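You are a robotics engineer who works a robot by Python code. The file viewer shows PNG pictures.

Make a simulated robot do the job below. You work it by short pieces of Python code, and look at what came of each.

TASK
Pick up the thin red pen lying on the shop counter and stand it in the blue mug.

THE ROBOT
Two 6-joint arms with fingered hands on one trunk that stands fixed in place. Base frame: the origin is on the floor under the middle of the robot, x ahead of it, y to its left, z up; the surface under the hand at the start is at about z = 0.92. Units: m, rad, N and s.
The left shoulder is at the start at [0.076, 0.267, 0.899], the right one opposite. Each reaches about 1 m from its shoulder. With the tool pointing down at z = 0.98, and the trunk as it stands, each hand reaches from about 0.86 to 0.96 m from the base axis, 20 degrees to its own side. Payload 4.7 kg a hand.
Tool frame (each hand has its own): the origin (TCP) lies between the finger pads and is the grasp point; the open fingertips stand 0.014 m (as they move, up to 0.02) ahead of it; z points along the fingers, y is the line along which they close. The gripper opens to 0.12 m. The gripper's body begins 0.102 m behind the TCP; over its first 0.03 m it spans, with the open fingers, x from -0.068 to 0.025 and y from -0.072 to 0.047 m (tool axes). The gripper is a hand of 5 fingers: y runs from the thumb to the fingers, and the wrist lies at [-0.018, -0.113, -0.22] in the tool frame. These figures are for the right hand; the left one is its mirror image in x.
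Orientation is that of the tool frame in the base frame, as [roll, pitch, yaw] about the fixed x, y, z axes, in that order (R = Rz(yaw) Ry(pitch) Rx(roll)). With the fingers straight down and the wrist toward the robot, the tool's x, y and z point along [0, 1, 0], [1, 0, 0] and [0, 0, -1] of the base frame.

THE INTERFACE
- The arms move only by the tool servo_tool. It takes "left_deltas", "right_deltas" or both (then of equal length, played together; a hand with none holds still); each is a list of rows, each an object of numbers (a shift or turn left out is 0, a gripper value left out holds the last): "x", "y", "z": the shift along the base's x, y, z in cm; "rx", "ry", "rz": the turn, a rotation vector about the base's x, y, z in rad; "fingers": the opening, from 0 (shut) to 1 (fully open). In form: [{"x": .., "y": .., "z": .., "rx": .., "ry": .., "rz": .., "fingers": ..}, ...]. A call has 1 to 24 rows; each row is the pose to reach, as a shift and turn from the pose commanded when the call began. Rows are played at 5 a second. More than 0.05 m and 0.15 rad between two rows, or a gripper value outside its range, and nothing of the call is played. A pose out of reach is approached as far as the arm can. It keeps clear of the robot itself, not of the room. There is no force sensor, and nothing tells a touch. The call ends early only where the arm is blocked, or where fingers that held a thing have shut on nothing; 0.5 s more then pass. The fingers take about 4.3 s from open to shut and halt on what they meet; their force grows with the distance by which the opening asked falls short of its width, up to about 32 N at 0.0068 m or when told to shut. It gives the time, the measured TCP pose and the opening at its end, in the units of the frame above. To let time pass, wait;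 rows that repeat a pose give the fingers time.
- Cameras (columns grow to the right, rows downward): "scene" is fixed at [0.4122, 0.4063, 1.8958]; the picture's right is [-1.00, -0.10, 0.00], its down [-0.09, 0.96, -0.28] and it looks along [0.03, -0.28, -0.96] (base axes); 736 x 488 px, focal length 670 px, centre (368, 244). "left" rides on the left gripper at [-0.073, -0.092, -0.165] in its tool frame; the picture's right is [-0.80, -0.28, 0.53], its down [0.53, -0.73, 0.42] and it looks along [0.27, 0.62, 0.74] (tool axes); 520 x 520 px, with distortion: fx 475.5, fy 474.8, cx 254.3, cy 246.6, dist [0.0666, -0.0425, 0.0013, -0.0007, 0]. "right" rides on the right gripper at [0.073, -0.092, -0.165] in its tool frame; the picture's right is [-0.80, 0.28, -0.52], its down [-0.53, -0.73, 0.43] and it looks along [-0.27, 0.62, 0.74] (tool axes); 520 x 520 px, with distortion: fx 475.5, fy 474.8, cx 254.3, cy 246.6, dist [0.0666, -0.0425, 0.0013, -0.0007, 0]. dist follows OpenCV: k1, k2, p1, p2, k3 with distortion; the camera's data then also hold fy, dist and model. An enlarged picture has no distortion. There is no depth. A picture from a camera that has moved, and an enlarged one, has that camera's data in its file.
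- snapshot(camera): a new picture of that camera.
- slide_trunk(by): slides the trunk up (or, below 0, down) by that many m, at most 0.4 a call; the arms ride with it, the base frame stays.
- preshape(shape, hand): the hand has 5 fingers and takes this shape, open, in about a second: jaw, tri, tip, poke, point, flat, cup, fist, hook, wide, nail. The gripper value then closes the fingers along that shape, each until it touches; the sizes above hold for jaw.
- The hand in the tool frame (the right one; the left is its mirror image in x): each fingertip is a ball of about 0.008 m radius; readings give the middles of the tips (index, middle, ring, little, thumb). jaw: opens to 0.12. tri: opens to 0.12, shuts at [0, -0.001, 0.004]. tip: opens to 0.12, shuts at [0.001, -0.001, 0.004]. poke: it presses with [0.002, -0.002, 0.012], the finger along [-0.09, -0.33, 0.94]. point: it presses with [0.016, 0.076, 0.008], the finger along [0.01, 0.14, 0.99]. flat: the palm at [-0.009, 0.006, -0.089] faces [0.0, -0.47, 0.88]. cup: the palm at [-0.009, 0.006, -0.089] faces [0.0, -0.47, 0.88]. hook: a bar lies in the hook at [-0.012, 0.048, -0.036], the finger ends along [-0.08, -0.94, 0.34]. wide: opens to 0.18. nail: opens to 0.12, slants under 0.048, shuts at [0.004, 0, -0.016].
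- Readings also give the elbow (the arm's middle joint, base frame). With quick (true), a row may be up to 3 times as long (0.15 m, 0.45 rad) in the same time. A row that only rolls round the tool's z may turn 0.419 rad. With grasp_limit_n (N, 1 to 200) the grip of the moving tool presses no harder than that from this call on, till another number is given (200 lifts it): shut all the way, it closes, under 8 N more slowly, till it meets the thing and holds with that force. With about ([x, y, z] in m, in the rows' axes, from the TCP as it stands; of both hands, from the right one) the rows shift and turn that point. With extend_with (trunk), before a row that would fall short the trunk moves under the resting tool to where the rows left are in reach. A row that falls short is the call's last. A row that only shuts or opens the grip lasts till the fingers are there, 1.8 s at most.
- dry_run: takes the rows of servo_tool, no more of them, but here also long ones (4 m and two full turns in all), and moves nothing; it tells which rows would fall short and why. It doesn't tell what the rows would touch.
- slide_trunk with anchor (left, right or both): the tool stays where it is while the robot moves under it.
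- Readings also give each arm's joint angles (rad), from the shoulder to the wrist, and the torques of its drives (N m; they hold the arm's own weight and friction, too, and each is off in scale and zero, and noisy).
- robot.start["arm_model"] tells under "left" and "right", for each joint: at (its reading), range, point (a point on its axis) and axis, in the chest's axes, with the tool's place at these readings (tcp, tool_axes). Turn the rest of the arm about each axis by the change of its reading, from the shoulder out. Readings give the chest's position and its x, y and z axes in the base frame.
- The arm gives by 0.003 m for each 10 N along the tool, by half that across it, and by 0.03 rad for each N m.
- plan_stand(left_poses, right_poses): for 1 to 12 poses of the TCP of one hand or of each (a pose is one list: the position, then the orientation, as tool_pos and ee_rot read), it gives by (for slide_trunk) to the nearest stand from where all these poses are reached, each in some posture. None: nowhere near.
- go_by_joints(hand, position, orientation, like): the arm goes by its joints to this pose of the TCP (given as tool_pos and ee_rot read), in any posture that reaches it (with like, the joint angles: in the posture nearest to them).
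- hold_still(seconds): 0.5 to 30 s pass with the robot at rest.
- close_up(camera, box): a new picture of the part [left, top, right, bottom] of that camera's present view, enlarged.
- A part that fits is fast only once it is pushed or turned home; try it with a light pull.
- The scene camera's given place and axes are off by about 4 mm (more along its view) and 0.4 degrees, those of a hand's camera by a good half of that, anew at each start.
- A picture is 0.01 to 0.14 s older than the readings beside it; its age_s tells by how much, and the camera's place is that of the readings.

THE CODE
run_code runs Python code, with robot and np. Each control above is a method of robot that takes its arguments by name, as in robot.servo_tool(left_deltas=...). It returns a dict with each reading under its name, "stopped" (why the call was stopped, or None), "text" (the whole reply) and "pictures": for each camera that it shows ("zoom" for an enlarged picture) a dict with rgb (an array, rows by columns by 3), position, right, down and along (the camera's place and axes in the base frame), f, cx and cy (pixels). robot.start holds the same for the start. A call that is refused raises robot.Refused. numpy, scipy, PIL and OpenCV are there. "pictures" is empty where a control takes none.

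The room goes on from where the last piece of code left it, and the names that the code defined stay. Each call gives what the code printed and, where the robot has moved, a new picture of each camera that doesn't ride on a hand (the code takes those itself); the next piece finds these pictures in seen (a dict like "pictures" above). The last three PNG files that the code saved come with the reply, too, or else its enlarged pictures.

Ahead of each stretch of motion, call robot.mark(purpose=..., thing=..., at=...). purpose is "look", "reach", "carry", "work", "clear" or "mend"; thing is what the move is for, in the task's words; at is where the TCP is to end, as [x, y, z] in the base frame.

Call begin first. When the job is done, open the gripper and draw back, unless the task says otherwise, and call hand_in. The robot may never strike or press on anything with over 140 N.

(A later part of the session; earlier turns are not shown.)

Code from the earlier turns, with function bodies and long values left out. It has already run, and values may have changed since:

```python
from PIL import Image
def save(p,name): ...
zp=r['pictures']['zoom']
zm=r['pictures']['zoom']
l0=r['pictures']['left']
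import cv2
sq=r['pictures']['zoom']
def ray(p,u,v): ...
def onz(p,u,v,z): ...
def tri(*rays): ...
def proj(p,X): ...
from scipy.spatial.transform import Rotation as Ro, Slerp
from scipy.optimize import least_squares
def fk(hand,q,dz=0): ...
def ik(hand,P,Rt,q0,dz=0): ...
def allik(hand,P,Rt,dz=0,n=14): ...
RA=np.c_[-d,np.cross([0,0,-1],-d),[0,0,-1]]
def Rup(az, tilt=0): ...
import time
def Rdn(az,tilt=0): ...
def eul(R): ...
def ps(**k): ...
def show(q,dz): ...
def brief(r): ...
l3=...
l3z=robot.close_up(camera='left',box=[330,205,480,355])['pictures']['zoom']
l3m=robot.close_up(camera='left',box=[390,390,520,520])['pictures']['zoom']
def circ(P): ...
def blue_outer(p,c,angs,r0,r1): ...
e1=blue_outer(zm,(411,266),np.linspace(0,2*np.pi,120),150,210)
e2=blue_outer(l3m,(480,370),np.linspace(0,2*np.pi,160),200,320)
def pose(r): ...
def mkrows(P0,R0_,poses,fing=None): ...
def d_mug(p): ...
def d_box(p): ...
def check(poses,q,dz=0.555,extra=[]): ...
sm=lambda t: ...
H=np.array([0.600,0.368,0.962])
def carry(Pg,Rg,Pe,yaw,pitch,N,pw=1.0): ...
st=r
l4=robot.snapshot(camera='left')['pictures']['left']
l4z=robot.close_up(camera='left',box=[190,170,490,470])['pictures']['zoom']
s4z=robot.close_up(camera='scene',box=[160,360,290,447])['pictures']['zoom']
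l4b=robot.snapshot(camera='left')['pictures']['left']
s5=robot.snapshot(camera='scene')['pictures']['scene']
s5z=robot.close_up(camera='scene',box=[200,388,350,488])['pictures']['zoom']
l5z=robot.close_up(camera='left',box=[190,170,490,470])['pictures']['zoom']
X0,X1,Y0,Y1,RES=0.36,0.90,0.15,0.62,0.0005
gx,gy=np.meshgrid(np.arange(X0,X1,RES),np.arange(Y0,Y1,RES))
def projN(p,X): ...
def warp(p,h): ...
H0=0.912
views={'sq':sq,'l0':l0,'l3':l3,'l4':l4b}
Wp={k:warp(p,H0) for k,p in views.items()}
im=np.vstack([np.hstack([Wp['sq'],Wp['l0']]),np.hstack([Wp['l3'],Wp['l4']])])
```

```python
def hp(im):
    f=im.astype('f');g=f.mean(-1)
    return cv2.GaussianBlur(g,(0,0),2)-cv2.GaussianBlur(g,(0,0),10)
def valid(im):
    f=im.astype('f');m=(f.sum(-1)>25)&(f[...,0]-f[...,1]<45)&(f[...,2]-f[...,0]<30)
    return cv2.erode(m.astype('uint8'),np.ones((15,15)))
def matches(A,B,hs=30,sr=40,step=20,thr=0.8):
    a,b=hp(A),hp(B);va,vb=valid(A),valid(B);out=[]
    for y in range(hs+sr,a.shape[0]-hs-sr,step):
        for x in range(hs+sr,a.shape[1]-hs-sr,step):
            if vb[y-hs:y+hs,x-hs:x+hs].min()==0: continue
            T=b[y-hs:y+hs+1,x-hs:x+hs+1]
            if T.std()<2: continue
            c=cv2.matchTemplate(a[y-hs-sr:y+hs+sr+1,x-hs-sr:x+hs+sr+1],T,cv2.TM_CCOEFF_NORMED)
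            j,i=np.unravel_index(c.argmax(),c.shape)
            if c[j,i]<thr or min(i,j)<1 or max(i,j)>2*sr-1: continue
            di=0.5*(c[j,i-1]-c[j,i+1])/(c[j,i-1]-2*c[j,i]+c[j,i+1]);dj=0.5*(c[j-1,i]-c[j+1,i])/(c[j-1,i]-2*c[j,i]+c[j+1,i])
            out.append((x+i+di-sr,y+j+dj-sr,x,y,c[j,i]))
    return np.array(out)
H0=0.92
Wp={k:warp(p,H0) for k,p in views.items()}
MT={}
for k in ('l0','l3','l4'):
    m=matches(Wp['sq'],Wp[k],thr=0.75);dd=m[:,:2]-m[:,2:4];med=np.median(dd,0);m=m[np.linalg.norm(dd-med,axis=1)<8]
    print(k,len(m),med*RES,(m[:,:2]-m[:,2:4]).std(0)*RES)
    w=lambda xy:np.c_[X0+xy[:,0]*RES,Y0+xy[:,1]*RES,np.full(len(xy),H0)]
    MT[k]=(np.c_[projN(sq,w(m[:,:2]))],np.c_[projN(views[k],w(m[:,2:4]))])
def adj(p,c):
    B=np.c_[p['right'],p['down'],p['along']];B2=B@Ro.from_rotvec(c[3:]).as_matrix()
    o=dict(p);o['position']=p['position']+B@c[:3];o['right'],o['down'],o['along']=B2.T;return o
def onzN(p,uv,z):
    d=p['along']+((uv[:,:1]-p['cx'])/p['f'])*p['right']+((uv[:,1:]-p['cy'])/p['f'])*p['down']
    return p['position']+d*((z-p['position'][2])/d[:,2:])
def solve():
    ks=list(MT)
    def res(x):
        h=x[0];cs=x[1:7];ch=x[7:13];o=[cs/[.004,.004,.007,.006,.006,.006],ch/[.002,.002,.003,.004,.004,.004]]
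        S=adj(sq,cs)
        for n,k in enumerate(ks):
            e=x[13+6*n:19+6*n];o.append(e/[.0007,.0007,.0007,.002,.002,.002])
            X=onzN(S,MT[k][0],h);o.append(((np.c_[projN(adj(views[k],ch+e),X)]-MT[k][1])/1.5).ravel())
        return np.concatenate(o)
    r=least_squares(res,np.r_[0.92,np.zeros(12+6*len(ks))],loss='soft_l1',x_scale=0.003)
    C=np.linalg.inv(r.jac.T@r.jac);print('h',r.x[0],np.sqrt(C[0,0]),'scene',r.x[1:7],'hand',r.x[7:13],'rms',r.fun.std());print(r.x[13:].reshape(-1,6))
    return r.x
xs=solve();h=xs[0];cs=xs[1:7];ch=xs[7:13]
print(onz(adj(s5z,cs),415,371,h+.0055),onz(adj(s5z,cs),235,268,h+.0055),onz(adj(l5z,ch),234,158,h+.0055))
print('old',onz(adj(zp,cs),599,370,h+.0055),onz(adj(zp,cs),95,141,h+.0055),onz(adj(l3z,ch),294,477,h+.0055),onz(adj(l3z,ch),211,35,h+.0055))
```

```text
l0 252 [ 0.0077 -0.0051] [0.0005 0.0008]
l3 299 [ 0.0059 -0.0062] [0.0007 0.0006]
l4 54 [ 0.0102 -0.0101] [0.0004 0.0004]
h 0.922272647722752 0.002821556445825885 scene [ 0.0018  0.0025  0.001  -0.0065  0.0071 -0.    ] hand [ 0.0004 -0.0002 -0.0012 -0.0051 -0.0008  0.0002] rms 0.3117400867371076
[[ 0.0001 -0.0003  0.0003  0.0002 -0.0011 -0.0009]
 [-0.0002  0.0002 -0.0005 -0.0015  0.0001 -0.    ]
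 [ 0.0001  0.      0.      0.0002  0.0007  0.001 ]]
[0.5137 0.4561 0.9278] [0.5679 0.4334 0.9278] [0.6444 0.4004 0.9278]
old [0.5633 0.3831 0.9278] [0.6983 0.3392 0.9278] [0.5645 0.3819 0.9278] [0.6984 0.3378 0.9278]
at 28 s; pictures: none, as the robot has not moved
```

```python
Z=lambda p:adj(p,cs);L=lambda p:adj(p,ch)
for z in (1.0,1.01,1.02,1.03):
    print(z,circ([onz(Z(zm),*q,z) for q in e1]),circ([onz(L(l3m),*q,z) for q in e2]))
print('spot',tri(ray(Z(zm),261,297),ray(L(l3m),339,193)),tri(ray(Z(zm),283,355),ray(L(l3m),291,264)))
for z in (0.97,0.985): print('handle tip',onz(Z(zm),108,372,z),onz(Z(zm),128,417,z),onz(L(l3m),155,68,z),onz(L(l3m),121,118,z))
lh=robot.close_up(camera='left',box=[0,380,140,520])['pictures']['zoom'];save(lh,'lh.png')
Pn,Rn=pose(st)
# thumb outline on the tool plane x=0
for uv in [(258,372),(287,435),(165,505),(215,420),(200,340),(150,270),(90,240),(20,385),(70,460),(120,370),(165,450),(75,310),(236,285),(215,250),(170,190)]:
    o,dv=ray(L(l4b),*uv);o=Rn.T@(o-Pn);dv=Rn.T@dv
    print(uv,(o+dv*(-0.002-o[0])/dv[0]).round(3))
rs=robot.close_up(camera='scene',box=[150,235,420,445])['pictures']['zoom'];save(rs,'rs.png')
lf=robot.close_up(camera='left',box=[170,240,330,400])['pictures']['zoom'];save(lf,'lf.png')
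for t in (0,4): print(proj(L(lf),Pn+Rn@np.array(st['left_fingertips'][t])),proj(lf,Pn+Rn@np.array(st['left_fingertips'][t])))
```

```text
1.0 (array([0.4286, 0.3619]), np.float64(0.040631742211470125)) (array([0.4305, 0.3626]), np.float64(0.041739493722095095))
1.01 (array([0.4284, 0.3624]), np.float64(0.040177332525527375)) (array([0.4297, 0.3619]), np.float64(0.04059981880522054))
1.02 (array([0.4282, 0.3629]), np.float64(0.03972292283958745)) (array([0.4289, 0.3612]), np.float64(0.039460143888340106))
1.03 (array([0.428 , 0.3634]), np.float64(0.03926851315364549)) (array([0.4281, 0.3605]), np.float64(0.03832046897146632))
spot (array([0.463 , 0.372 , 0.9997]), [np.float64(0.0009424390134407563), np.float64(0.0009424390134408345)]) (array([0.4566, 0.3846, 0.9984]), [np.float64(0.0009113059503187012), np.float64(0.0009113059503186297)])
handle tip [0.4983 0.3922 0.97  ] [0.4924 0.402  0.97  ] [0.5013 0.3927 0.97  ] [0.4959 0.4029 0.97  ]
handle tip [0.4969 0.3924 0.985 ] [0.491  0.4021 0.985 ] [0.4975 0.3906 0.985 ] [0.4923 0.4004 0.985 ]
(258, 372) [-0.002 -0.015 -0.013]
(287, 435) [-0.002 -0.038 -0.005]
(165, 505) [-0.002 -0.063 -0.077]
(215, 420) [-0.002 -0.04  -0.05 ]
(200, 340) [-0.002 -0.012 -0.048]
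(150, 270) [-0.002  0.008 -0.067]
(90, 240) [-0.002  0.007 -0.092]
(20, 385) [-0.002 -0.043 -0.113]
(70, 460) [-0.002 -0.056 -0.102]
(120, 370) [-0.002 -0.033 -0.086]
(165, 450) [-0.002 -0.051 -0.074]
(75, 310) [-0.002 -0.02  -0.099]
(236, 285) [-0.002  0.029 -0.007]
(215, 250) [-0.002  0.045 -0.017]
(170, 190) [-0.002  0.066 -0.042]
[204.6616 172.6516] [205.9916 180.2201]
[286.8807 461.6131] [289.1984 471.6576]
at 28 s; pictures: lh.png, rs.png, lf.png
```

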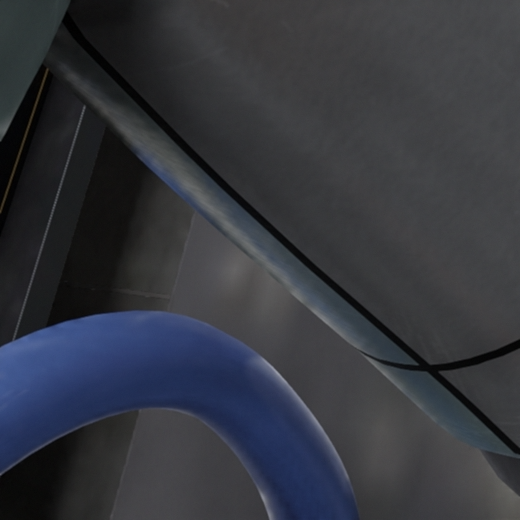

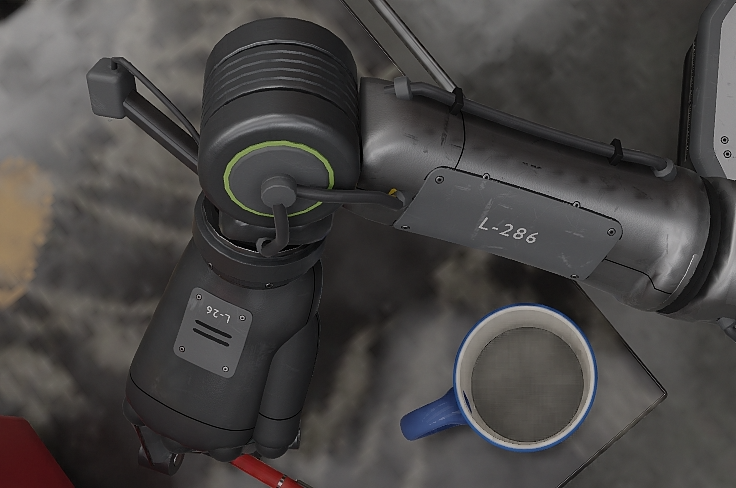

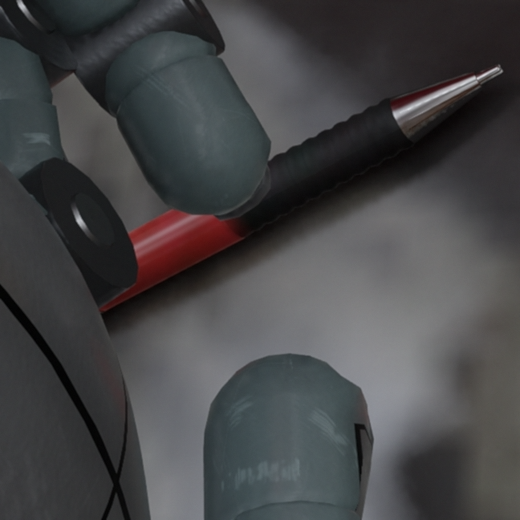

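```python
tipsobs=[(lf,Pn+Rn@np.array(st['left_fingertips'][0]),(205,149)),(lf,Pn+Rn@np.array(st['left_fingertips'][4]),(288,436))]
def solve():
    ks=list(MT)
    def res(x):
        h=x[0];cs=x[1:7];ch=x[7:13];o=[cs/[.004,.004,.007,.006,.006,.006],ch/[.002,.002,.003,.004,.004,.004]]
        S=adj(sq,cs)
        for p,X,uv in tipsobs: o.append((np.array(projN(adj(p,ch),X))-uv)/(p['f']*0.0007/0.19))
        for n,k in enumerate(ks):
            e=x[13+6*n:19+6*n];o.append(e/[.0007,.0007,.0007,.002,.002,.002])
            X=onzN(S,MT[k][0],h);o.append(((np.c_[projN(adj(views[k],ch+e),X)]-MT[k][1])/1.5).ravel())
        return np.concatenate(o)
    r=least_squares(res,np.r_[0.92,np.zeros(12+6*len(ks))],loss='soft_l1',x_scale=0.003)
    C=np.linalg.inv(r.jac.T@r.jac);print('h',r.x[0],np.sqrt(C[0,0]),'scene',r.x[1:7],'hand',r.x[7:13],'rms',r.fun.std());print(r.x[13:].reshape(-1,6))
    return r.x
xs=solve();h=xs[0];cs=xs[1:7];ch=xs[7:13]
E=onz(Z(s5z),415,371,h+.006);T=onz(L(l5z),234,158,h+.006);print(E,T,np.linalg.norm(T-E),onz(Z(s5z),235,268,h+.006))
d=(T-E)/np.linalg.norm(T-E);RA2=np.c_[-d,np.cross([0,0,-1],-d),[0,0,-1]]
for z in (1.01,1.02):print(z,circ([onz(Z(zm),*q,z) for q in e1]),circ([onz(L(l3m),*q,z) for q in e2]))
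MC=circ([onz(Z(zm),*q,1.017) for q in e1])[0];ZR=1.019;ZT=h
HT=onz(Z(zm),118,394,0.98)[:2];hd=(HT-MC)/np.linalg.norm(HT-MC);print(MC,HT)
def d_mug(p):
    a=np.linalg.norm(p[:2]-MC)-0.041;b=p[2]-ZR
    d1=np.hypot(max(a,0),max(b,0))
    q=p[:2]-MC;a=q@hd;b=abs(q[0]*hd[1]-q[1]*hd[0])
    return min(d1,np.linalg.norm([max(a-np.linalg.norm(HT-MC),-a,0),max(b-0.008,0),max(p[2]-1.007,0)]))
handpts=[([-0.003,0.02,-0.015],0.009),([-0.003,-0.02,-0.017],0.01),([0,0.04,-0.045],0.013),([0.03,0.025,-0.04],0.014),([0.052,0.015,-0.05],0.014),([0.045,-0.01,-0.07],0.01),([0.05,0.0,-0.115],0.022),([0.045,-0.045,-0.145],0.025),([-0.005,0.01,-0.11],0.023),([0,-0.045,-0.11],0.025),([0,-0.04,-0.08],0.022),([0,-0.05,-0.055],0.015),([0.018,-0.07,-0.165],0.04),([0.018,-0.113,-0.22],0.06),([-0.073,-0.092,-0.165],0.022)]
Gp=E+d*0.040;H2=Gp-d*0.003;H2[2]=0.936
N=7;poses=[]
for i in range(1,N+1):
    t=i/N;u=0.5*t+0.5*sm(t)
    poses.append((H+(H2-H)*np.array([u**1.4,1-(1-u)**1.5,u**2]),Slerp([0,1],Ro.from_matrix([RA,RA2]))(u).as_matrix()))
check(poses+[(H2-[0,0,0.022],RA2)],st['left_joint angles'])
rows=mkrows(H,RA,poses)
print(H2,robot.dry_run(left_deltas=rows)['text'])
```

```text
h 0.9203557217446356 0.001663460610136968 scene [ 0.0028  0.0038 -0.0003 -0.0054  0.0088  0.0014] hand [ 0.0001  0.0025 -0.0011 -0.0044  0.0012  0.0005] rms 0.3198376085690844
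[[ 0.0003 -0.0005  0.0002  0.0006 -0.0003 -0.0009]
 [ 0.0001  0.     -0.001  -0.0008  0.001  -0.0001]
 [-0.     -0.0003  0.0007  0.0007  0.0002  0.0011]]
[0.5119 0.4563 0.9264] [0.6427 0.3992 0.9264] 0.14270362532386915 [0.5662 0.4334 0.9264]
1.01 (array([0.4263, 0.3627]), np.float64(0.040216955180636886)) (array([0.4276, 0.3629]), np.float64(0.04047583072773485))
1.02 (array([0.4261, 0.3632]), np.float64(0.03976251754862245)) (array([0.4268, 0.3622]), np.float64(0.03933626934247618))
[0.4262 0.363 ] [0.4924 0.3973]
[0.598 0.379 0.962] [ 0.32  0.12  0.    1.74 -0.51 -1.83  1.13] 0.0 mug 0.047 box 0.070 tab 0.047
[0.593 0.393 0.96 ] [ 0.31  0.16  0.    1.75 -0.47 -1.83  1.12] 0.0 mug 0.046 box 0.064 tab 0.046
[0.584 0.408 0.958] [ 0.28  0.19  0.    1.77 -0.43 -1.81  1.11] 0.0 mug 0.043 box 0.058 tab 0.043
[0.574 0.422 0.953] [ 0.25  0.22  0.    1.8  -0.39 -1.8   1.11] 0.0 mug 0.040 box 0.056 tab 0.039
[0.563 0.433 0.947] [ 0.21  0.25  0.    1.82 -0.36 -1.78  1.1 ] 0.0 mug 0.033 box 0.056 tab 0.033
[0.553 0.439 0.941] [ 0.18  0.26  0.    1.83 -0.34 -1.76  1.1 ] 0.0 mug 0.023 box 0.058 tab 0.027
[0.546 0.441 0.936] [ 0.16  0.26  0.    1.84 -0.34 -1.74  1.1 ] 0.0 mug 0.015 box 0.063 tab 0.022
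[0.546 0.441 0.914] [ 0.15  0.25  0.    1.8  -0.35 -1.68  1.11] 0.0 mug 0.012 box 0.063 tab -0.000
[0.5458 0.4415 0.936 ] every row is in reach
left fingertips at the last pose, as now bent (base frame): [[0.557, 0.46, 0.952], [0.535, 0.442, 0.993], [0.516, 0.447, 1.003], [0.503, 0.451, 1.01], [0.541, 0.422, 0.954]]
at 28 s; pictures: scene
```

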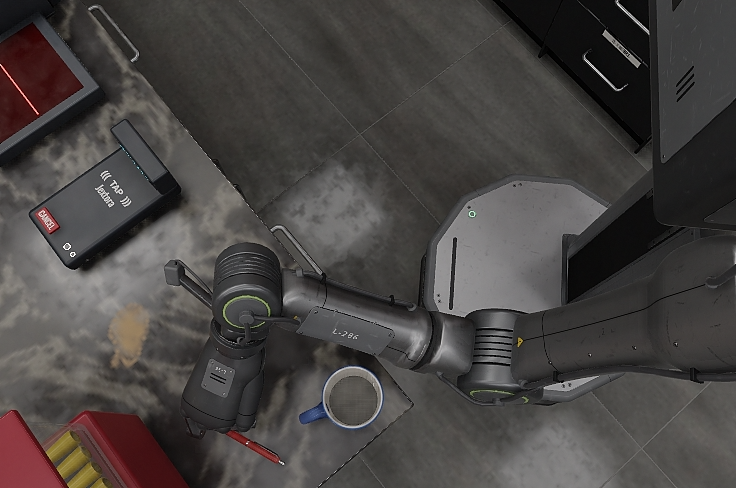

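```python
robot.mark(purpose='reach',thing='thin red pen',at=[float(H2[0]),float(H2[1]),0.914])
r=robot.servo_tool(left_deltas=rows);brief(r);st=r
l6=robot.snapshot(camera='left')['pictures']['left'];save(l6,'l6.png')
l6z=robot.close_up(camera='left',box=[190,150,520,480])['pictures']['zoom'];save(l6z,'l6z.png')
s6z=robot.close_up(camera='scene',box=[190,348,400,488])['pictures']['zoom'];save(s6z,'s6z.png')
print(proj(L(l6z),T),proj(L(l6z),E))
```

```text
None {'time': 30.1, 'left_tool_pos': [0.5446, 0.4424, 0.9368], 'left_ee_rot': [-3.141, 0.0, 2.73], 'left_grip_width': 0.0238, 'left_joint angles': [0.155, 0.265, 0.0, 1.866, -0.337, -1.754, 1.094], 'left_joint torques': [14.36, 14.13, -0.04, 8.29, -0.96, 0.46, 0.26], 'left_elbow': [0.1706, 0.376, 1.0487], 'chest position': [0.0059, 0.0023, 1.4531]} tips [-0.0031, 0.0208, -0.0148] [-0.0033, -0.0213, -0.0176]
[497.8057 100.7517] [ 25.875  376.0117]
at 30 s; pictures: scene, l6.png, l6z.png, s6z.png
```

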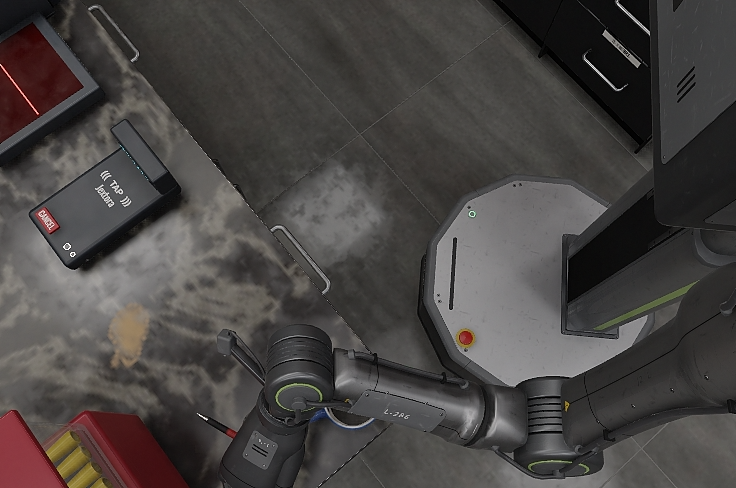

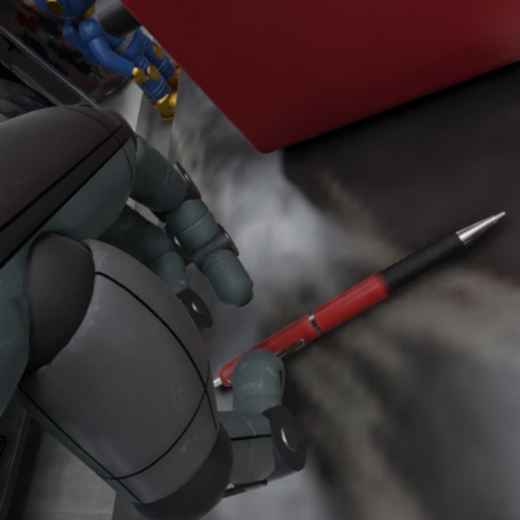

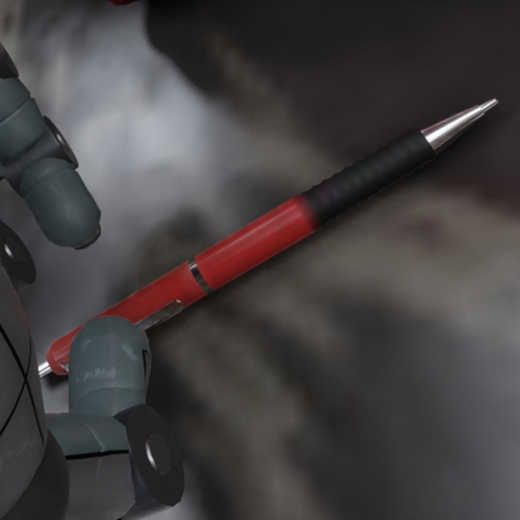

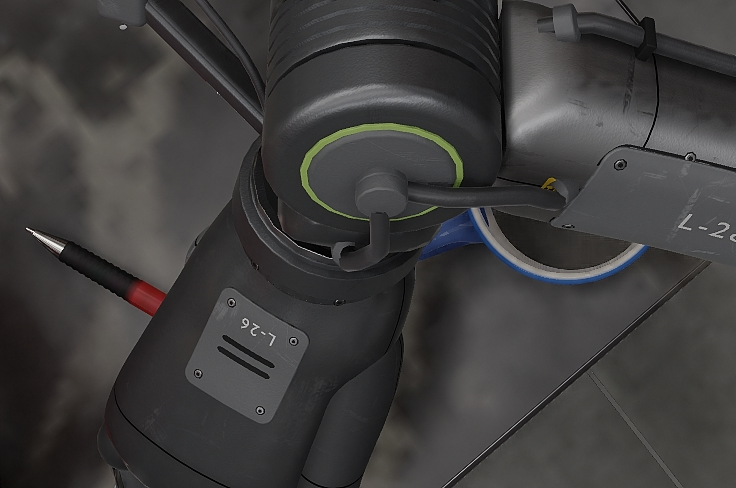

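```python
print('tip',tri(ray(L(l6z),497,100),ray(L(l5z),234,158),ray(Z(s6z),27,230)))
Pn,Rn=pose(st)
print('ring in tool',Rn.T@(onz(L(l6z),200,276,h+.006)-Pn))
Hg=H2+np.array([0.0005,-0.0003,0]);Hg[2]=0.9132
poses=[(H2+(Hg-H2)*u,RA2) for u in (0.35,0.68,0.89,1.0)]
robot.mark(purpose='reach',thing='thin red pen',at=Hg.tolist())
r=robot.servo_tool(left_deltas=mkrows(H2,RA2,poses));brief(r);st=r
l7z=robot.close_up(camera='left',box=[170,230,350,410])['pictures']['zoom'];save(l7z,'l7z.png')
l7=robot.snapshot(camera='left')['pictures']['left'];save(l7,'l7.png')
```

```text
tip (array([0.643 , 0.401 , 0.9237]), [np.float64(0.000861512449578121), np.float64(0.00033231477170257), np.float64(0.0005943804261947355)])
ring in tool [-0.0235 -0.0008  0.0104]
None {'time': 31.3, 'left_tool_pos': [0.5468, 0.4415, 0.9145], 'left_ee_rot': [-3.141, 0.0, 2.732], 'left_grip_width': 0.0238, 'left_joint angles': [0.145, 0.25, 0.0, 1.813, -0.349, -1.693, 1.112], 'left_joint torques': [14.73, 13.51, 0.03, 7.99, -1.0, 0.42, 0.27], 'left_elbow': [0.1657, 0.3709, 1.046], 'chest position': [0.0061, 0.0022, 1.4531]} tips [-0.0031, 0.0208, -0.0148] [-0.0033, -0.0213, -0.0176]
at 31 s; pictures: scene, l7z.png, l7.png
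```

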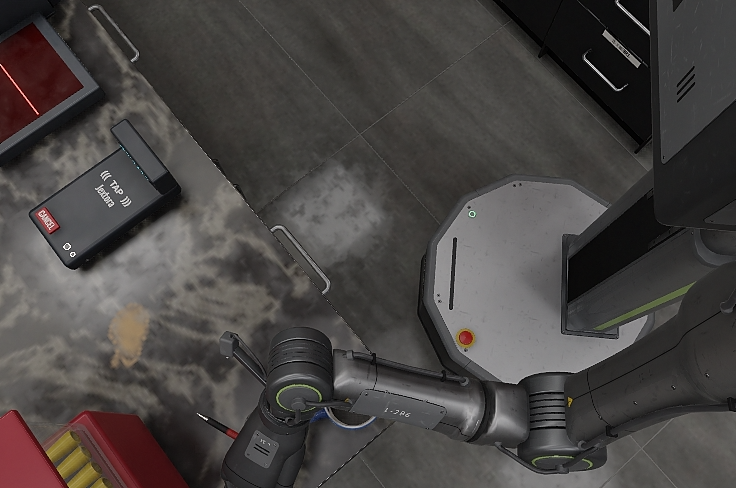

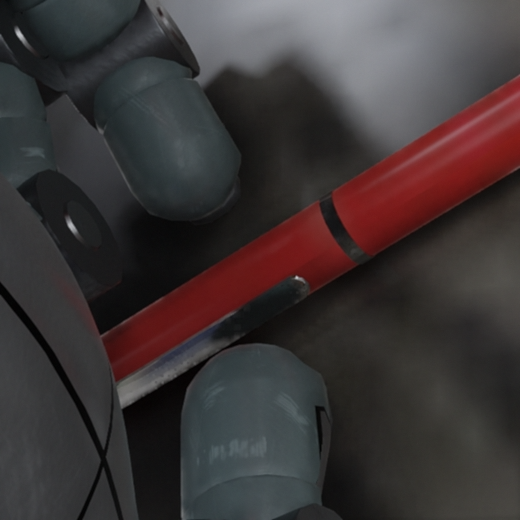

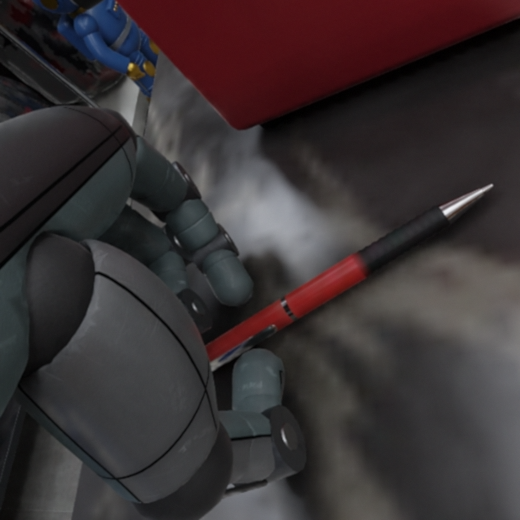

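```python
Hg=Hg+[0,0,-0.0032]
robot.mark(purpose='reach',thing='thin red pen',at=Hg.tolist())
r=robot.servo_tool(left_deltas=[{'z':-0.32}]);brief(r);st=r
l8z=robot.close_up(camera='left',box=[170,230,350,410])['pictures']['zoom'];save(l8z,'l8z.png')
print(l8z['position']-l7z['position'])
```

```text
None {'time': 31.7, 'left_tool_pos': [0.5471, 0.4423, 0.9123], 'left_ee_rot': [-3.141, 0.0, 2.732], 'left_grip_width': 0.0245, 'left_joint angles': [0.143, 0.248, 0.0, 1.81, -0.351, -1.686, 1.114], 'left_joint torques': [13.37, 10.89, 0.11, 7.16, -0.78, 0.34, 0.23], 'left_elbow': [0.1657, 0.3709, 1.046], 'chest position': [0.0059, 0.0021, 1.4532]} tips [-0.0031, 0.0208, -0.0148] [-0.0033, -0.0213, -0.0176]
[-0.0013 -0.0003 -0.0014]
at 32 s; pictures: scene, l8z.png
```

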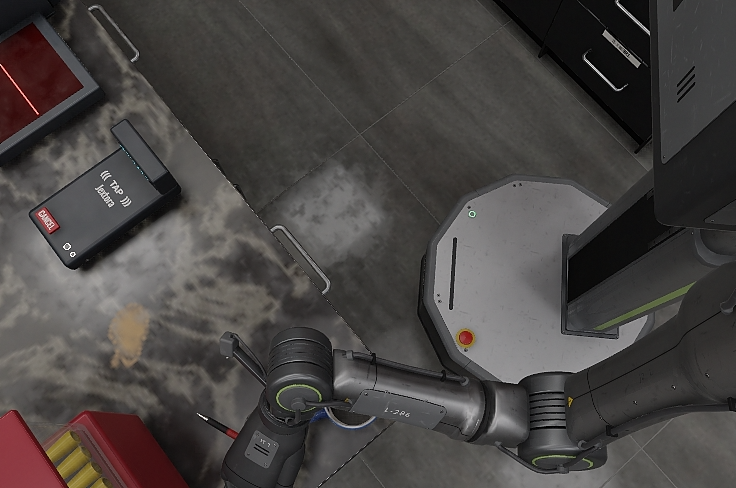

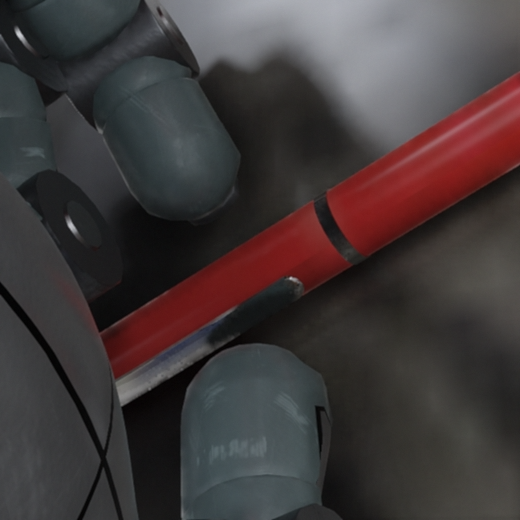

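```python
robot.mark(purpose='reach',thing='thin red pen',at=Hg.tolist())
r=robot.servo_tool(left_deltas=[{'fingers':0.0}],grasp_limit_n=5);brief(r);st=r
l9z=robot.close_up(camera='left',box=[170,230,350,410])['pictures']['zoom'];save(l9z,'l9z.png')
l9=robot.snapshot(camera='left')['pictures']['left'];save(l9,'l9.png')
```

```text
None {'time': 33.4, 'left_tool_pos': [0.5468, 0.442, 0.9118], 'left_ee_rot': [3.141, 0.002, 2.73], 'left_grip_width': 0.0085, 'left_joint angles': [0.141, 0.246, 0.0, 1.81, -0.351, -1.684, 1.114], 'left_joint torques': [12.93, 10.88, 0.05, 6.72, -0.71, 0.06, 0.15], 'left_elbow': [0.1652, 0.3672, 1.0452], 'chest position': [0.0057, 0.0019, 1.4531]} tips [-0.0041, 0.011, -0.0156] [-0.0033, -0.0144, -0.0163]
at 33 s; pictures: scene, l9z.png, l9.png
```

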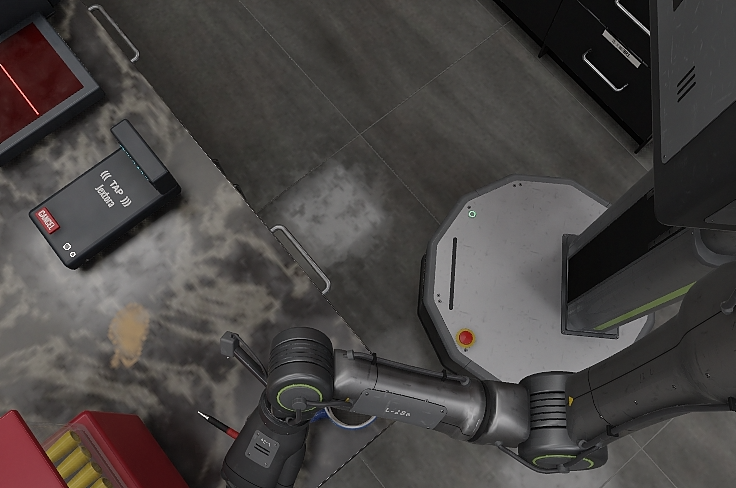

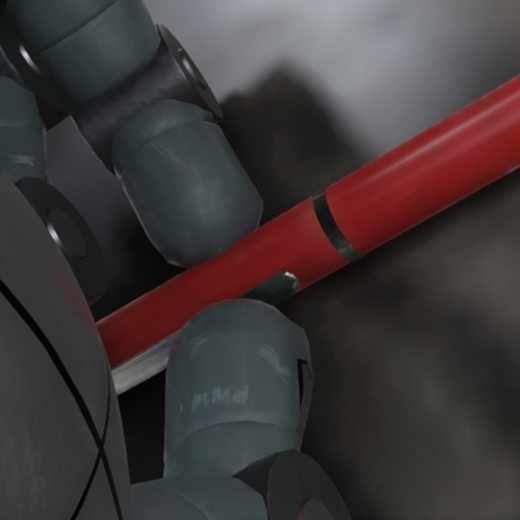

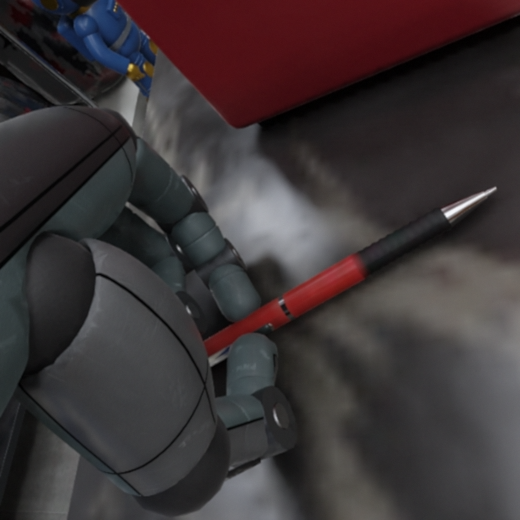

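```python
robot.mark(purpose='carry',thing='thin red pen',at=[0.44,0.363,1.04])
r=robot.servo_tool(left_deltas=[{'z':z} for z in (0.6,1.4,2.2,3.0,3.8,4.6,5.4)]);brief(r);st=r
Hc=Hg+[0,0,0.054]
l10z=robot.close_up(camera='left',box=[190,130,520,460])['pictures']['zoom'];save(l10z,'l10z.png')
s10z=robot.close_up(camera='scene',box=[160,348,370,488])['pictures']['zoom'];save(s10z,'s10z.png')
```

```text
None {'time': 35.2, 'left_tool_pos': [0.5473, 0.4427, 0.9659], 'left_ee_rot': [-3.141, 0.0, 2.732], 'left_grip_width': 0.0067, 'left_joint angles': [0.182, 0.286, 0.0, 1.922, -0.321, -1.833, 1.075], 'left_joint torques': [15.5, 14.64, 0.07, 8.04, -0.94, 0.34, 0.2], 'left_elbow': [0.1863, 0.3827, 1.0556], 'chest position': [0.0062, 0.0022, 1.4531]} tips [-0.0054, 0.0111, -0.0146] [-0.0033, -0.0144, -0.0163]
at 35 s; pictures: scene, l10z.png, s10z.png
```

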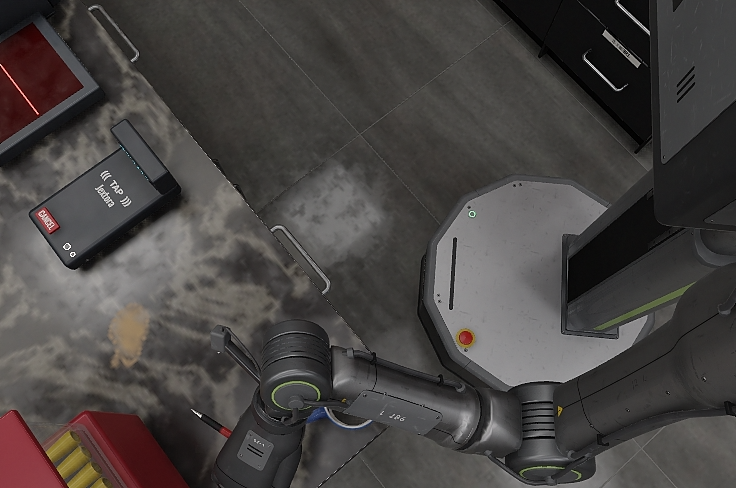

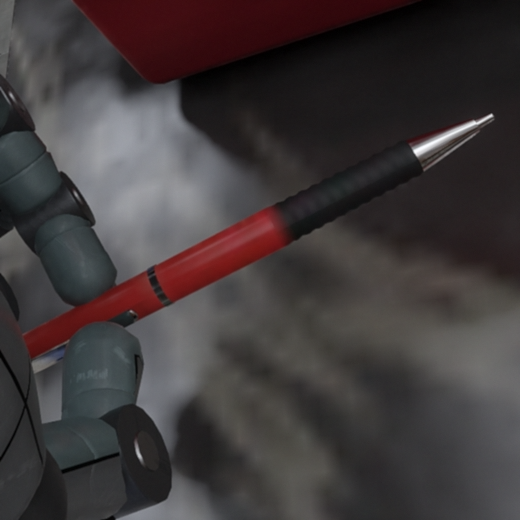

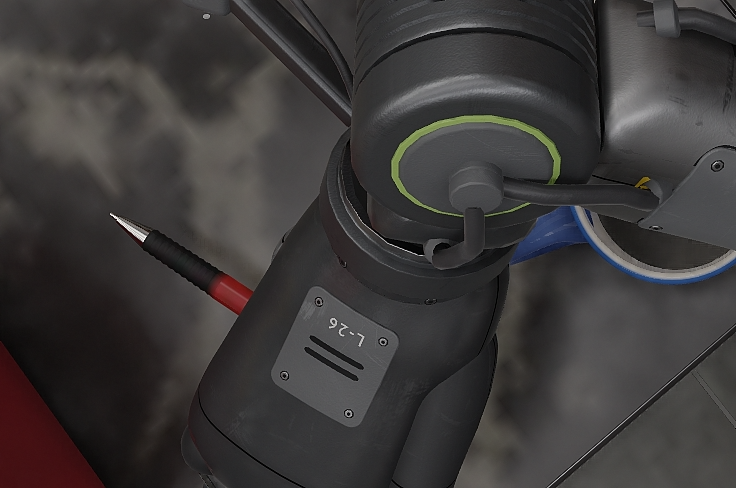

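```python
Pn,Rn=pose(st)
tw,e_=tri(ray(L(l10z),494,116),ray(Z(s10z),110,214));gw,e2_=tri(ray(L(l10z),285,223),ray(Z(s10z),214,283))
tipT=Rn.T@(tw-Pn);gT=Rn.T@(gw-Pn);print(tipT,gT,e_,e2_)
pinT=np.array([-0.004,-0.0012,-0.013]);axT=(tipT-pinT)/np.linalg.norm(tipT-pinT);print(axT,np.linalg.norm(tipT-pinT))
penpts=[(pinT+axT*t,0.006) for t in (-0.04,0.03,0.06,0.098)]
handpts[:3]=[([-0.005,0.011,-0.015],0.009),([-0.003,-0.014,-0.016],0.01),([-0.007,0.04,-0.045],0.013)]
handpts+= [([-0.003,-0.035,-0.03],0.013),([-0.006,0.028,-0.03],0.012)]
def placepose(az,tilt,off,ztip):
    R_=Rup(np.radians(az),np.radians(tilt));a=R_@axT;hdir=-a[:2]/np.linalg.norm(a[:2])
    return np.r_[MC+hdir*off,ztip]-R_@tipT,R_
for az in (-10,-5,0,5,10):
    q=np.array([-0.44,1.0,0,2.35,1.3,-0.4,-1.9])
    print(az,placepose(az,20,0,1)[1]@axT);check([placepose(az,20,0.012,1.045),placepose(az,20,-0.024,0.932)],q)
```

```text
[-0.1057 -0.0044  0.0015] [-0.0551 -0.0027 -0.0031] [np.float64(0.0004542625273590619), np.float64(0.0004542625273589511)] [np.float64(0.000553585330498411), np.float64(0.0005535853304982079)]
[-0.9895 -0.0315  0.1409] 0.10281687835354197
-10 [-0.1974  0.0668 -0.978 ]
[0.471 0.349 1.145] [-0.32  0.98  0.    2.26  1.72 -0.53 -2.17] 0.0 mug 0.117 box 0.207 tab 0.190
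[0.437 0.36  1.032] [-0.41  0.75  0.    2.05  1.87 -0.69 -2.63] 0.0 mug 0.004 box 0.230 tab 0.077
-5 [-0.2025  0.0493 -0.978 ]
[0.472 0.353 1.145] [-0.34  0.96  0.    2.3   1.51 -0.48 -1.98] 0.0 mug 0.117 box 0.208 tab 0.190
[0.437 0.361 1.032] [-0.44  0.71  0.    2.09  1.76 -0.61 -2.54] 0.0 mug 0.004 box 0.233 tab 0.077
0 [-0.206   0.0315 -0.978 ]
[0.473 0.357 1.145] [-0.35  0.93  0.    2.34  1.27 -0.46 -1.75] 0.0 mug 0.117 box 0.209 tab 0.190
[0.437 0.362 1.032] [-0.46  0.67  0.    2.13  1.62 -0.54 -2.42] 0.0 mug 0.004 box 0.236 tab 0.077
5 [-0.208   0.0134 -0.978 ]
[0.473 0.361 1.145] [-0.36  0.88  0.    2.38  1.02 -0.48 -1.52] 0.0 mug 0.117 box 0.210 tab 0.190
[0.437 0.363 1.032] [-0.48  0.62  0.    2.17  1.45 -0.5  -2.27] 0.0 mug 0.004 box 0.240 tab 0.077
10 [-0.2084 -0.0048 -0.978 ]
[0.473 0.365 1.145] [-0.36  0.83  0.    2.42  0.8  -0.52 -1.34] 0.0 mug 0.117 box 0.212 tab 0.190
[0.437 0.364 1.032] [-0.49  0.57  0.    2.2   1.25 -0.47 -2.1 ] 0.0 mug 0.004 box 0.242 tab 0.077
at 35 s; pictures: none, as the robot has not moved
```

```python
Pe,Re=placepose(0,26,0.012,1.043);print(Pe)
yawE=-(np.pi+np.arctan2(d[1],d[0]));pitE=np.radians(64)
print(np.abs(Ro.from_euler('z',yawE).as_matrix()@RA2@Ro.from_euler('y',pitE).as_matrix()-Re).max())
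def path(x,N):
    c1=Hc+x[:3];c2=Pe+x[3:6];out=[]
    for i in range(1,N+1):
        t=i/N;u=0.7*t+0.3*sm(t)
        P=(1-u)**3*Hc+3*u*(1-u)**2*c1+3*u*u*(1-u)*c2+u**3*Pe
        out.append((P,Ro.from_euler('z',yawE*u).as_matrix()@RA2@Ro.from_euler('y',pitE*(u+x[6]*u*(1-u))).as_matrix()))
    return out
x0=np.r_[(Pe-Hc)/3,(Hc-Pe)/3,0]
def res(x):
    q=np.array(st['left_joint angles']);o=list((x-x0)*[3,3,3,3,3,3,0.3])
    for P,R_ in path(x,10):
        q,e=ik('left',P,R_,q,0.555)
        S=[(P+R_@np.array(a),r_) for a,r_ in handpts+penpts]
        o+=[100*e,10*max(q[3]-2.41,0),10*max(-1.92-q[5],0),10*max(0.22-q[1],0),60*max(0.024-min(d_mug(p)-r_ for p,r_ in S),0),60*max(0.045-min(d_box(p)-r_ for p,r_ in S),0)]
    return o
rr=least_squares(res,x0+[0.03,0.02,0.03,0.05,0,0.03,0],diff_step=None,max_nfev=15);print(rr.x,rr.cost)
cp=path(rr.x,24)
q=check(cp,st['left_joint angles'],extra=penpts)
pl=placepose(0,26,-0.024,0.931);check([pl],q)
rows=mkrows(Hc,RA2,cp)
print(max(Ro.from_matrix(a[1]@b[1].T).magnitude() for a,b in zip(cp[1:],cp)))
print(robot.dry_run(left_deltas=rows)['text'])
print(robot.dry_run(left_deltas=mkrows(Hc,RA2,cp[1::2]+[pl]))['text'])
```

```text
[0.4831 0.3574 1.1387]
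2.220446049250313e-16
[-0.001  -0.0255  0.0804  0.0859  0.0457 -0.0132 -0.3729] 0.044974099794440094
[0.546 0.439 0.971] [ 0.19  0.29  0.    1.93 -0.3  -1.82  1.  ] 0.0 mug 0.019 box 0.059 tab 0.042
[0.546 0.436 0.979] [ 0.19  0.3   0.    1.95 -0.27 -1.81  0.91] 0.0 mug 0.022 box 0.061 tab 0.048
[0.547 0.434 0.988] [ 0.19  0.31  0.    1.98 -0.24 -1.81  0.81] 0.0 mug 0.024 box 0.063 tab 0.053
[0.547 0.431 0.997] [ 0.19  0.32  0.    2.01 -0.21 -1.8   0.71] 0.0 mug 0.025 box 0.065 tab 0.060
[0.547 0.428 1.007] [ 0.19  0.33  0.    2.03 -0.18 -1.8   0.61] 0.0 mug 0.029 box 0.068 tab 0.066
[0.548 0.426 1.017] [ 0.2   0.34  0.    2.06 -0.14 -1.79  0.5 ] 0.0 mug 0.035 box 0.073 tab 0.072
[0.548 0.423 1.027] [ 0.2   0.36  0.    2.09 -0.11 -1.78  0.39] 0.0 mug 0.042 box 0.078 tab 0.078
[0.548 0.42  1.037] [ 0.2   0.37  0.    2.12 -0.07 -1.78  0.28] 0.0 mug 0.050 box 0.080 tab 0.084
[0.549 0.417 1.047] [ 0.2   0.38  0.    2.15 -0.03 -1.76  0.16] 0.0 mug 0.059 box 0.081 tab 0.090
[0.548 0.414 1.057] [ 0.19  0.39  0.    2.18  0.01 -1.75  0.05] 0.0 mug 0.065 box 0.083 tab 0.095
[0.548 0.41  1.067] [ 0.19  0.4   0.    2.21  0.05 -1.73 -0.06] 0.0 mug 0.065 box 0.087 tab 0.099
[0.547 0.407 1.077] [ 0.18  0.42  0.    2.25  0.11 -1.7  -0.17] 0.0 mug 0.061 box 0.093 tab 0.100
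[0.545 0.403 1.085] [ 0.16  0.44  0.    2.28  0.16 -1.66 -0.27] 0.0 mug 0.051 box 0.100 tab 0.103
[0.542 0.4   1.094] [ 0.14  0.47  0.    2.32  0.23 -1.61 -0.37] 0.0 mug 0.041 box 0.108 tab 0.106
[0.539 0.396 1.102] [ 0.11  0.51  0.    2.35  0.29 -1.55 -0.46] 0.0 mug 0.032 box 0.119 tab 0.111
[0.536 0.392 1.109] [ 0.07  0.55  0.    2.38  0.37 -1.47 -0.54] 0.0 mug 0.026 box 0.130 tab 0.118
[0.531 0.388 1.115] [ 0.03  0.6   0.    2.4   0.44 -1.38 -0.63] 0.0 mug 0.023 box 0.140 tab 0.120
[0.526 0.383 1.121] [-0.01  0.66  0.    2.41  0.52 -1.26 -0.71] 0.0 mug 0.023 box 0.150 tab 0.121
[0.52  0.379 1.125] [-0.06  0.72  0.    2.42  0.6  -1.14 -0.81] 0.0 mug 0.024 box 0.159 tab 0.122
[0.513 0.375 1.129] [-0.11  0.78  0.    2.41  0.68 -1.01 -0.91] 0.0 mug 0.024 box 0.170 tab 0.123
[0.506 0.37  1.133] [-0.16  0.83  0.    2.4   0.78 -0.87 -1.04] 0.0 mug 0.024 box 0.180 tab 0.123
[0.498 0.366 1.135] [-0.21  0.88  0.    2.38  0.9  -0.75 -1.19] 0.0 mug 0.024 box 0.189 tab 0.122
[0.491 0.361 1.137] [-0.25  0.91  0.    2.36  1.05 -0.65 -1.38] 0.0 mug 0.023 box 0.194 tab 0.122
[0.483 0.357 1.139] [-0.28  0.94  0.    2.33  1.23 -0.58 -1.6 ] 0.0 mug 0.023 box 0.200 tab 0.121
[0.447 0.361 1.027] [-0.41  0.69  0.    2.15  1.46 -0.62 -2.16] 0.0 mug 0.001 box 0.227 tab 0.091
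0.14156664453815893
every row is in reach
left fingertips at the last pose, as now bent (base frame): [[0.468, 0.348, 1.142], [0.428, 0.363, 1.178], [0.429, 0.366, 1.2], [0.429, 0.366, 1.215], [0.467, 0.373, 1.145]]
every row is in reach
left fingertips at the last pose, as now bent (base frame): [[0.433, 0.351, 1.03], [0.392, 0.366, 1.066], [0.393, 0.369, 1.088], [0.394, 0.369, 1.103], [0.432, 0.376, 1.033]]
at 35 s; pictures: scene
```

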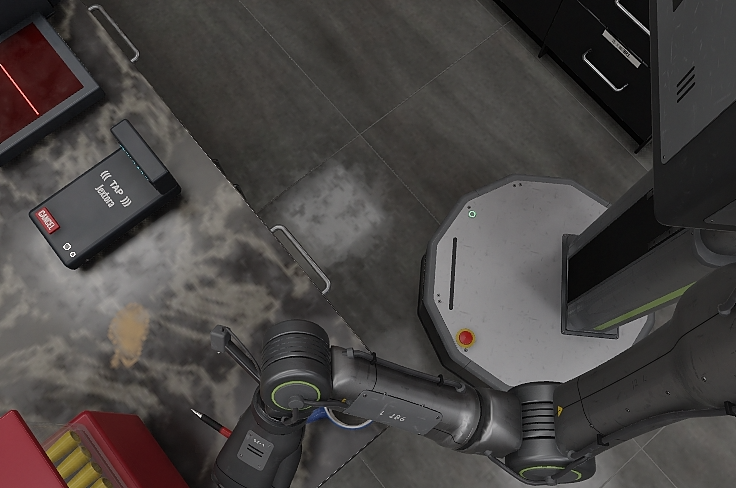

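```python
robot.mark(purpose='carry',thing='thin red pen',at=pl[0].tolist())
r=robot.servo_tool(left_deltas=rows);brief(r);st=r
l11=robot.snapshot(camera='left')['pictures']['left'];save(l11,'l11.png')
s11z=robot.close_up(camera='scene',box=[260,348,470,488])['pictures']['zoom'];save(s11z,'s11z.png')
l11z=robot.close_up(camera='left',box=[320,110,520,310])['pictures']['zoom'];save(l11z,'l11z.png')
Pn,Rn=pose(st);print(proj(L(l11z),Pn+Rn@tipT),proj(Z(s11z),Pn+Rn@tipT),proj(Z(s11z),Pn+Rn@(pinT-0.04*axT)))
```

```text
None {'time': 40.6, 'left_tool_pos': [0.484, 0.3587, 1.1398], 'left_ee_rot': [-3.137, -1.118, -0.004], 'left_grip_width': 0.0077, 'left_joint angles': [-0.286, 0.953, 0.0, 2.347, 1.211, -0.569, -1.58], 'left_joint torques': [5.35, 25.14, -0.07, 5.73, 0.18, 1.16, 0.28], 'left_elbow': [-0.0002, 0.6118, 1.2127], 'chest position': [0.0064, 0.0038, 1.4523]} tips [-0.0043, 0.009, -0.016] [-0.0022, -0.0152, -0.017]
[496.9185 243.3842] [287.3804 163.8728] [131.0197 107.2912]
at 41 s; pictures: scene, l11.png, s11z.png, l11z.png
```

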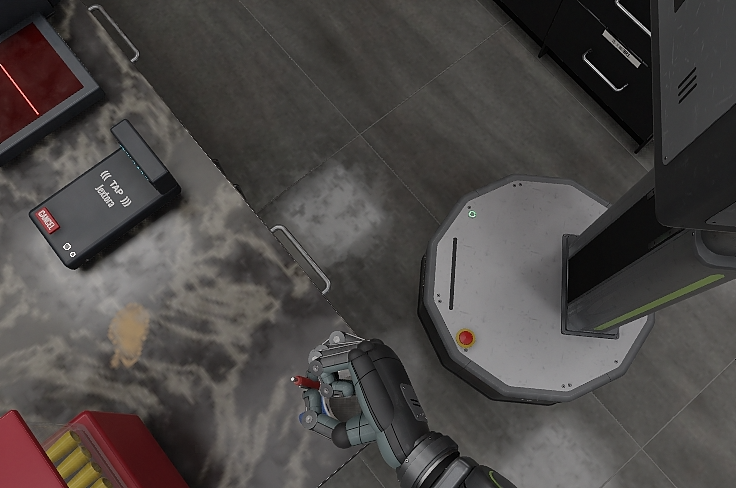

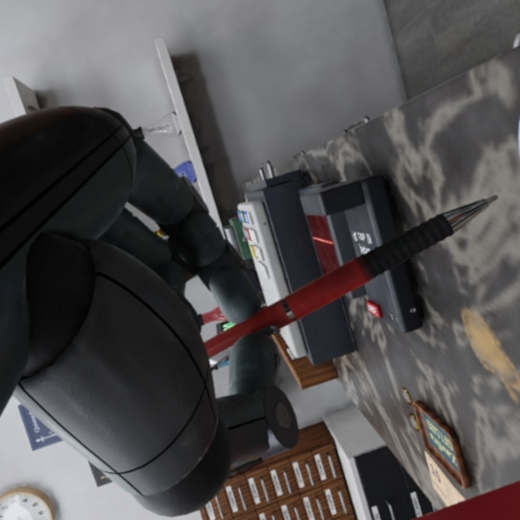

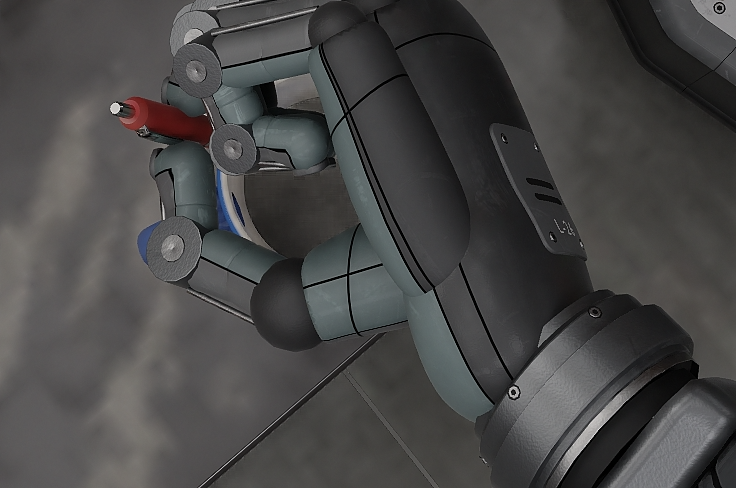

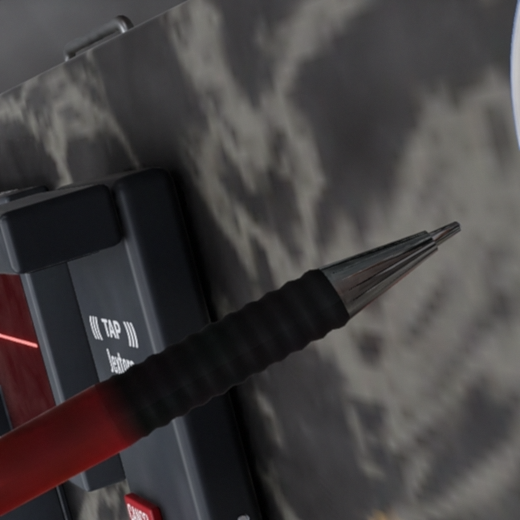

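```python
def fitpen(obs,Pn,Rn,pin):
    def res(x):
        tp=x[:3];a=x[3:]/np.linalg.norm(x[3:]);o=[np.linalg.norm(x[3:])-1]
        for (p,u,v),s_,w in obs:
            oo,dd=ray(p,u,v);X=Pn+Rn@(tp-a*s_);o+=list(np.cross(X-oo,dd)/w)
        o+=list(np.cross(pin-tp,a)/0.002)
        return o
    r=least_squares(res,np.r_[tipT,axT]);print('cost',r.cost)
    return r.x[:3],r.x[3:]/np.linalg.norm(r.x[3:])
pinT=np.array([-0.0035,-0.002,-0.0125])
tipT,axT=fitpen([((L(l11z),459,226),0,.0005),((L(l11z),122,410),.0508,.001),((Z(s11z),117,108),.1427,.0015),((L(l11),288,310),.083,.001)],Pn,Rn,pinT)
print(tipT,axT,'world',Pn+Rn@tipT,Rn@axT,'MC',MC)
# rim check from this view
for z in (1.008,1.012,1.016,1.02):
    print(z,[round(float(np.linalg.norm(onz(L(l11z),u,v,z)[:2]-MC)),4) for u,v in [(517,5),(509.5,80),(517,145)]])
for z in (0.915,0.92,0.925,0.93):
    print(z,circ([onz(Z(zm),*q,z) for q in [(281,283),(552,283),(416,144),(416,423)]]),circ([onz(L(l3m),*q,z) for q in [(519,207),(470,216),(420,245),(380,299),(365,365),(375,435),(400,490),(422,518)]]))
```

```text
cost 0.799576047042732
[-0.1022 -0.0032 -0.0054] [-0.9972 -0.011   0.0742] world [0.4345 0.3621 1.0502] [-0.3695  0.0128 -0.9291] MC [0.4262 0.363 ]
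1.008 [0.049, 0.051, 0.0521]
1.012 [0.044, 0.0455, 0.0464]
1.016 [0.0393, 0.0401, 0.0406]
1.02 [0.0347, 0.0347, 0.0349]
0.915 (array([0.4261, 0.3621]), np.float64(0.034493478120519255)) (array([0.4285, 0.3633]), np.float64(0.03453819500890928))
0.92 (array([0.4261, 0.3623]), np.float64(0.03431748792364933)) (array([0.4282, 0.363 ]), np.float64(0.034154597379067016))
0.925 (array([0.426 , 0.3626]), np.float64(0.03414149772678973)) (array([0.4279, 0.3627]), np.float64(0.03377099974922281))
0.93 (array([0.4259, 0.3628]), np.float64(0.03396550752992102)) (array([0.4275, 0.3624]), np.float64(0.033387402119385734))
at 41 s; pictures: none, as the robot has not moved
```

```python
MC=np.array([0.427,0.3628]);ZR=1.016
Rp=Rup(0,np.radians(19));a=Rp@axT
Pp=np.r_[MC+[-0.019,-0.001],0]-Rp@tipT;Pp[2]=1.034-(Rp@pinT)[2]
print(Pp,'tip',Pp+Rp@tipT,'pinch',Pp+Rp@pinT)
N=11;poses=[]
for i in range(1,N+1):
    t=i/N;u=0.3*t+0.7*sm(t)
    poses.append((Pe+(Pp-Pe)*u,Slerp([0,1],Ro.from_matrix([Re,Rp]))(u).as_matrix()))
rows=mkrows(Pe,Re,poses)
txt=robot.dry_run(left_deltas=rows)['text'];print(txt)
if txt.startswith('every row'):
    robot.mark(purpose='carry',thing='thin red pen',at=Pp.tolist())
    r=robot.servo_tool(left_deltas=rows);brief(r);st=r
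    l12=robot.snapshot(camera='left')['pictures']['left'];save(l12,'l12.png')
    s12z=robot.close_up(camera='scene',box=[280,350,410,437])['pictures']['zoom'];save(s12z,'s12z.png')
```

```text
[0.4463 0.3586 1.0332] tip [0.408  0.3618 0.9384] pinch [0.4334 0.3606 1.034 ]
every row is in reach
left fingertips at the last pose, as now bent (base frame): [[0.431, 0.35, 1.036], [0.387, 0.364, 1.066], [0.385, 0.365, 1.087], [0.384, 0.367, 1.103], [0.43, 0.375, 1.037]]
None {'time': 43.3, 'left_tool_pos': [0.4472, 0.3599, 1.036], 'left_ee_rot': [-3.139, -1.239, -0.003], 'left_grip_width': 0.0077, 'left_joint angles': [-0.443, 0.658, 0.0, 2.136, 1.602, -0.545, -2.412], 'left_joint torques': [0.92, 19.05, 0.11, 7.72, 0.59, 0.64, 0.26], 'left_elbow': [-0.0802, 0.5196, 1.141], 'chest position': [0.006, 0.0034, 1.4523]} tips [-0.0043, 0.009, -0.016] [-0.0022, -0.0152, -0.017]
at 43 s; pictures: scene, l12.png, s12z.png
```

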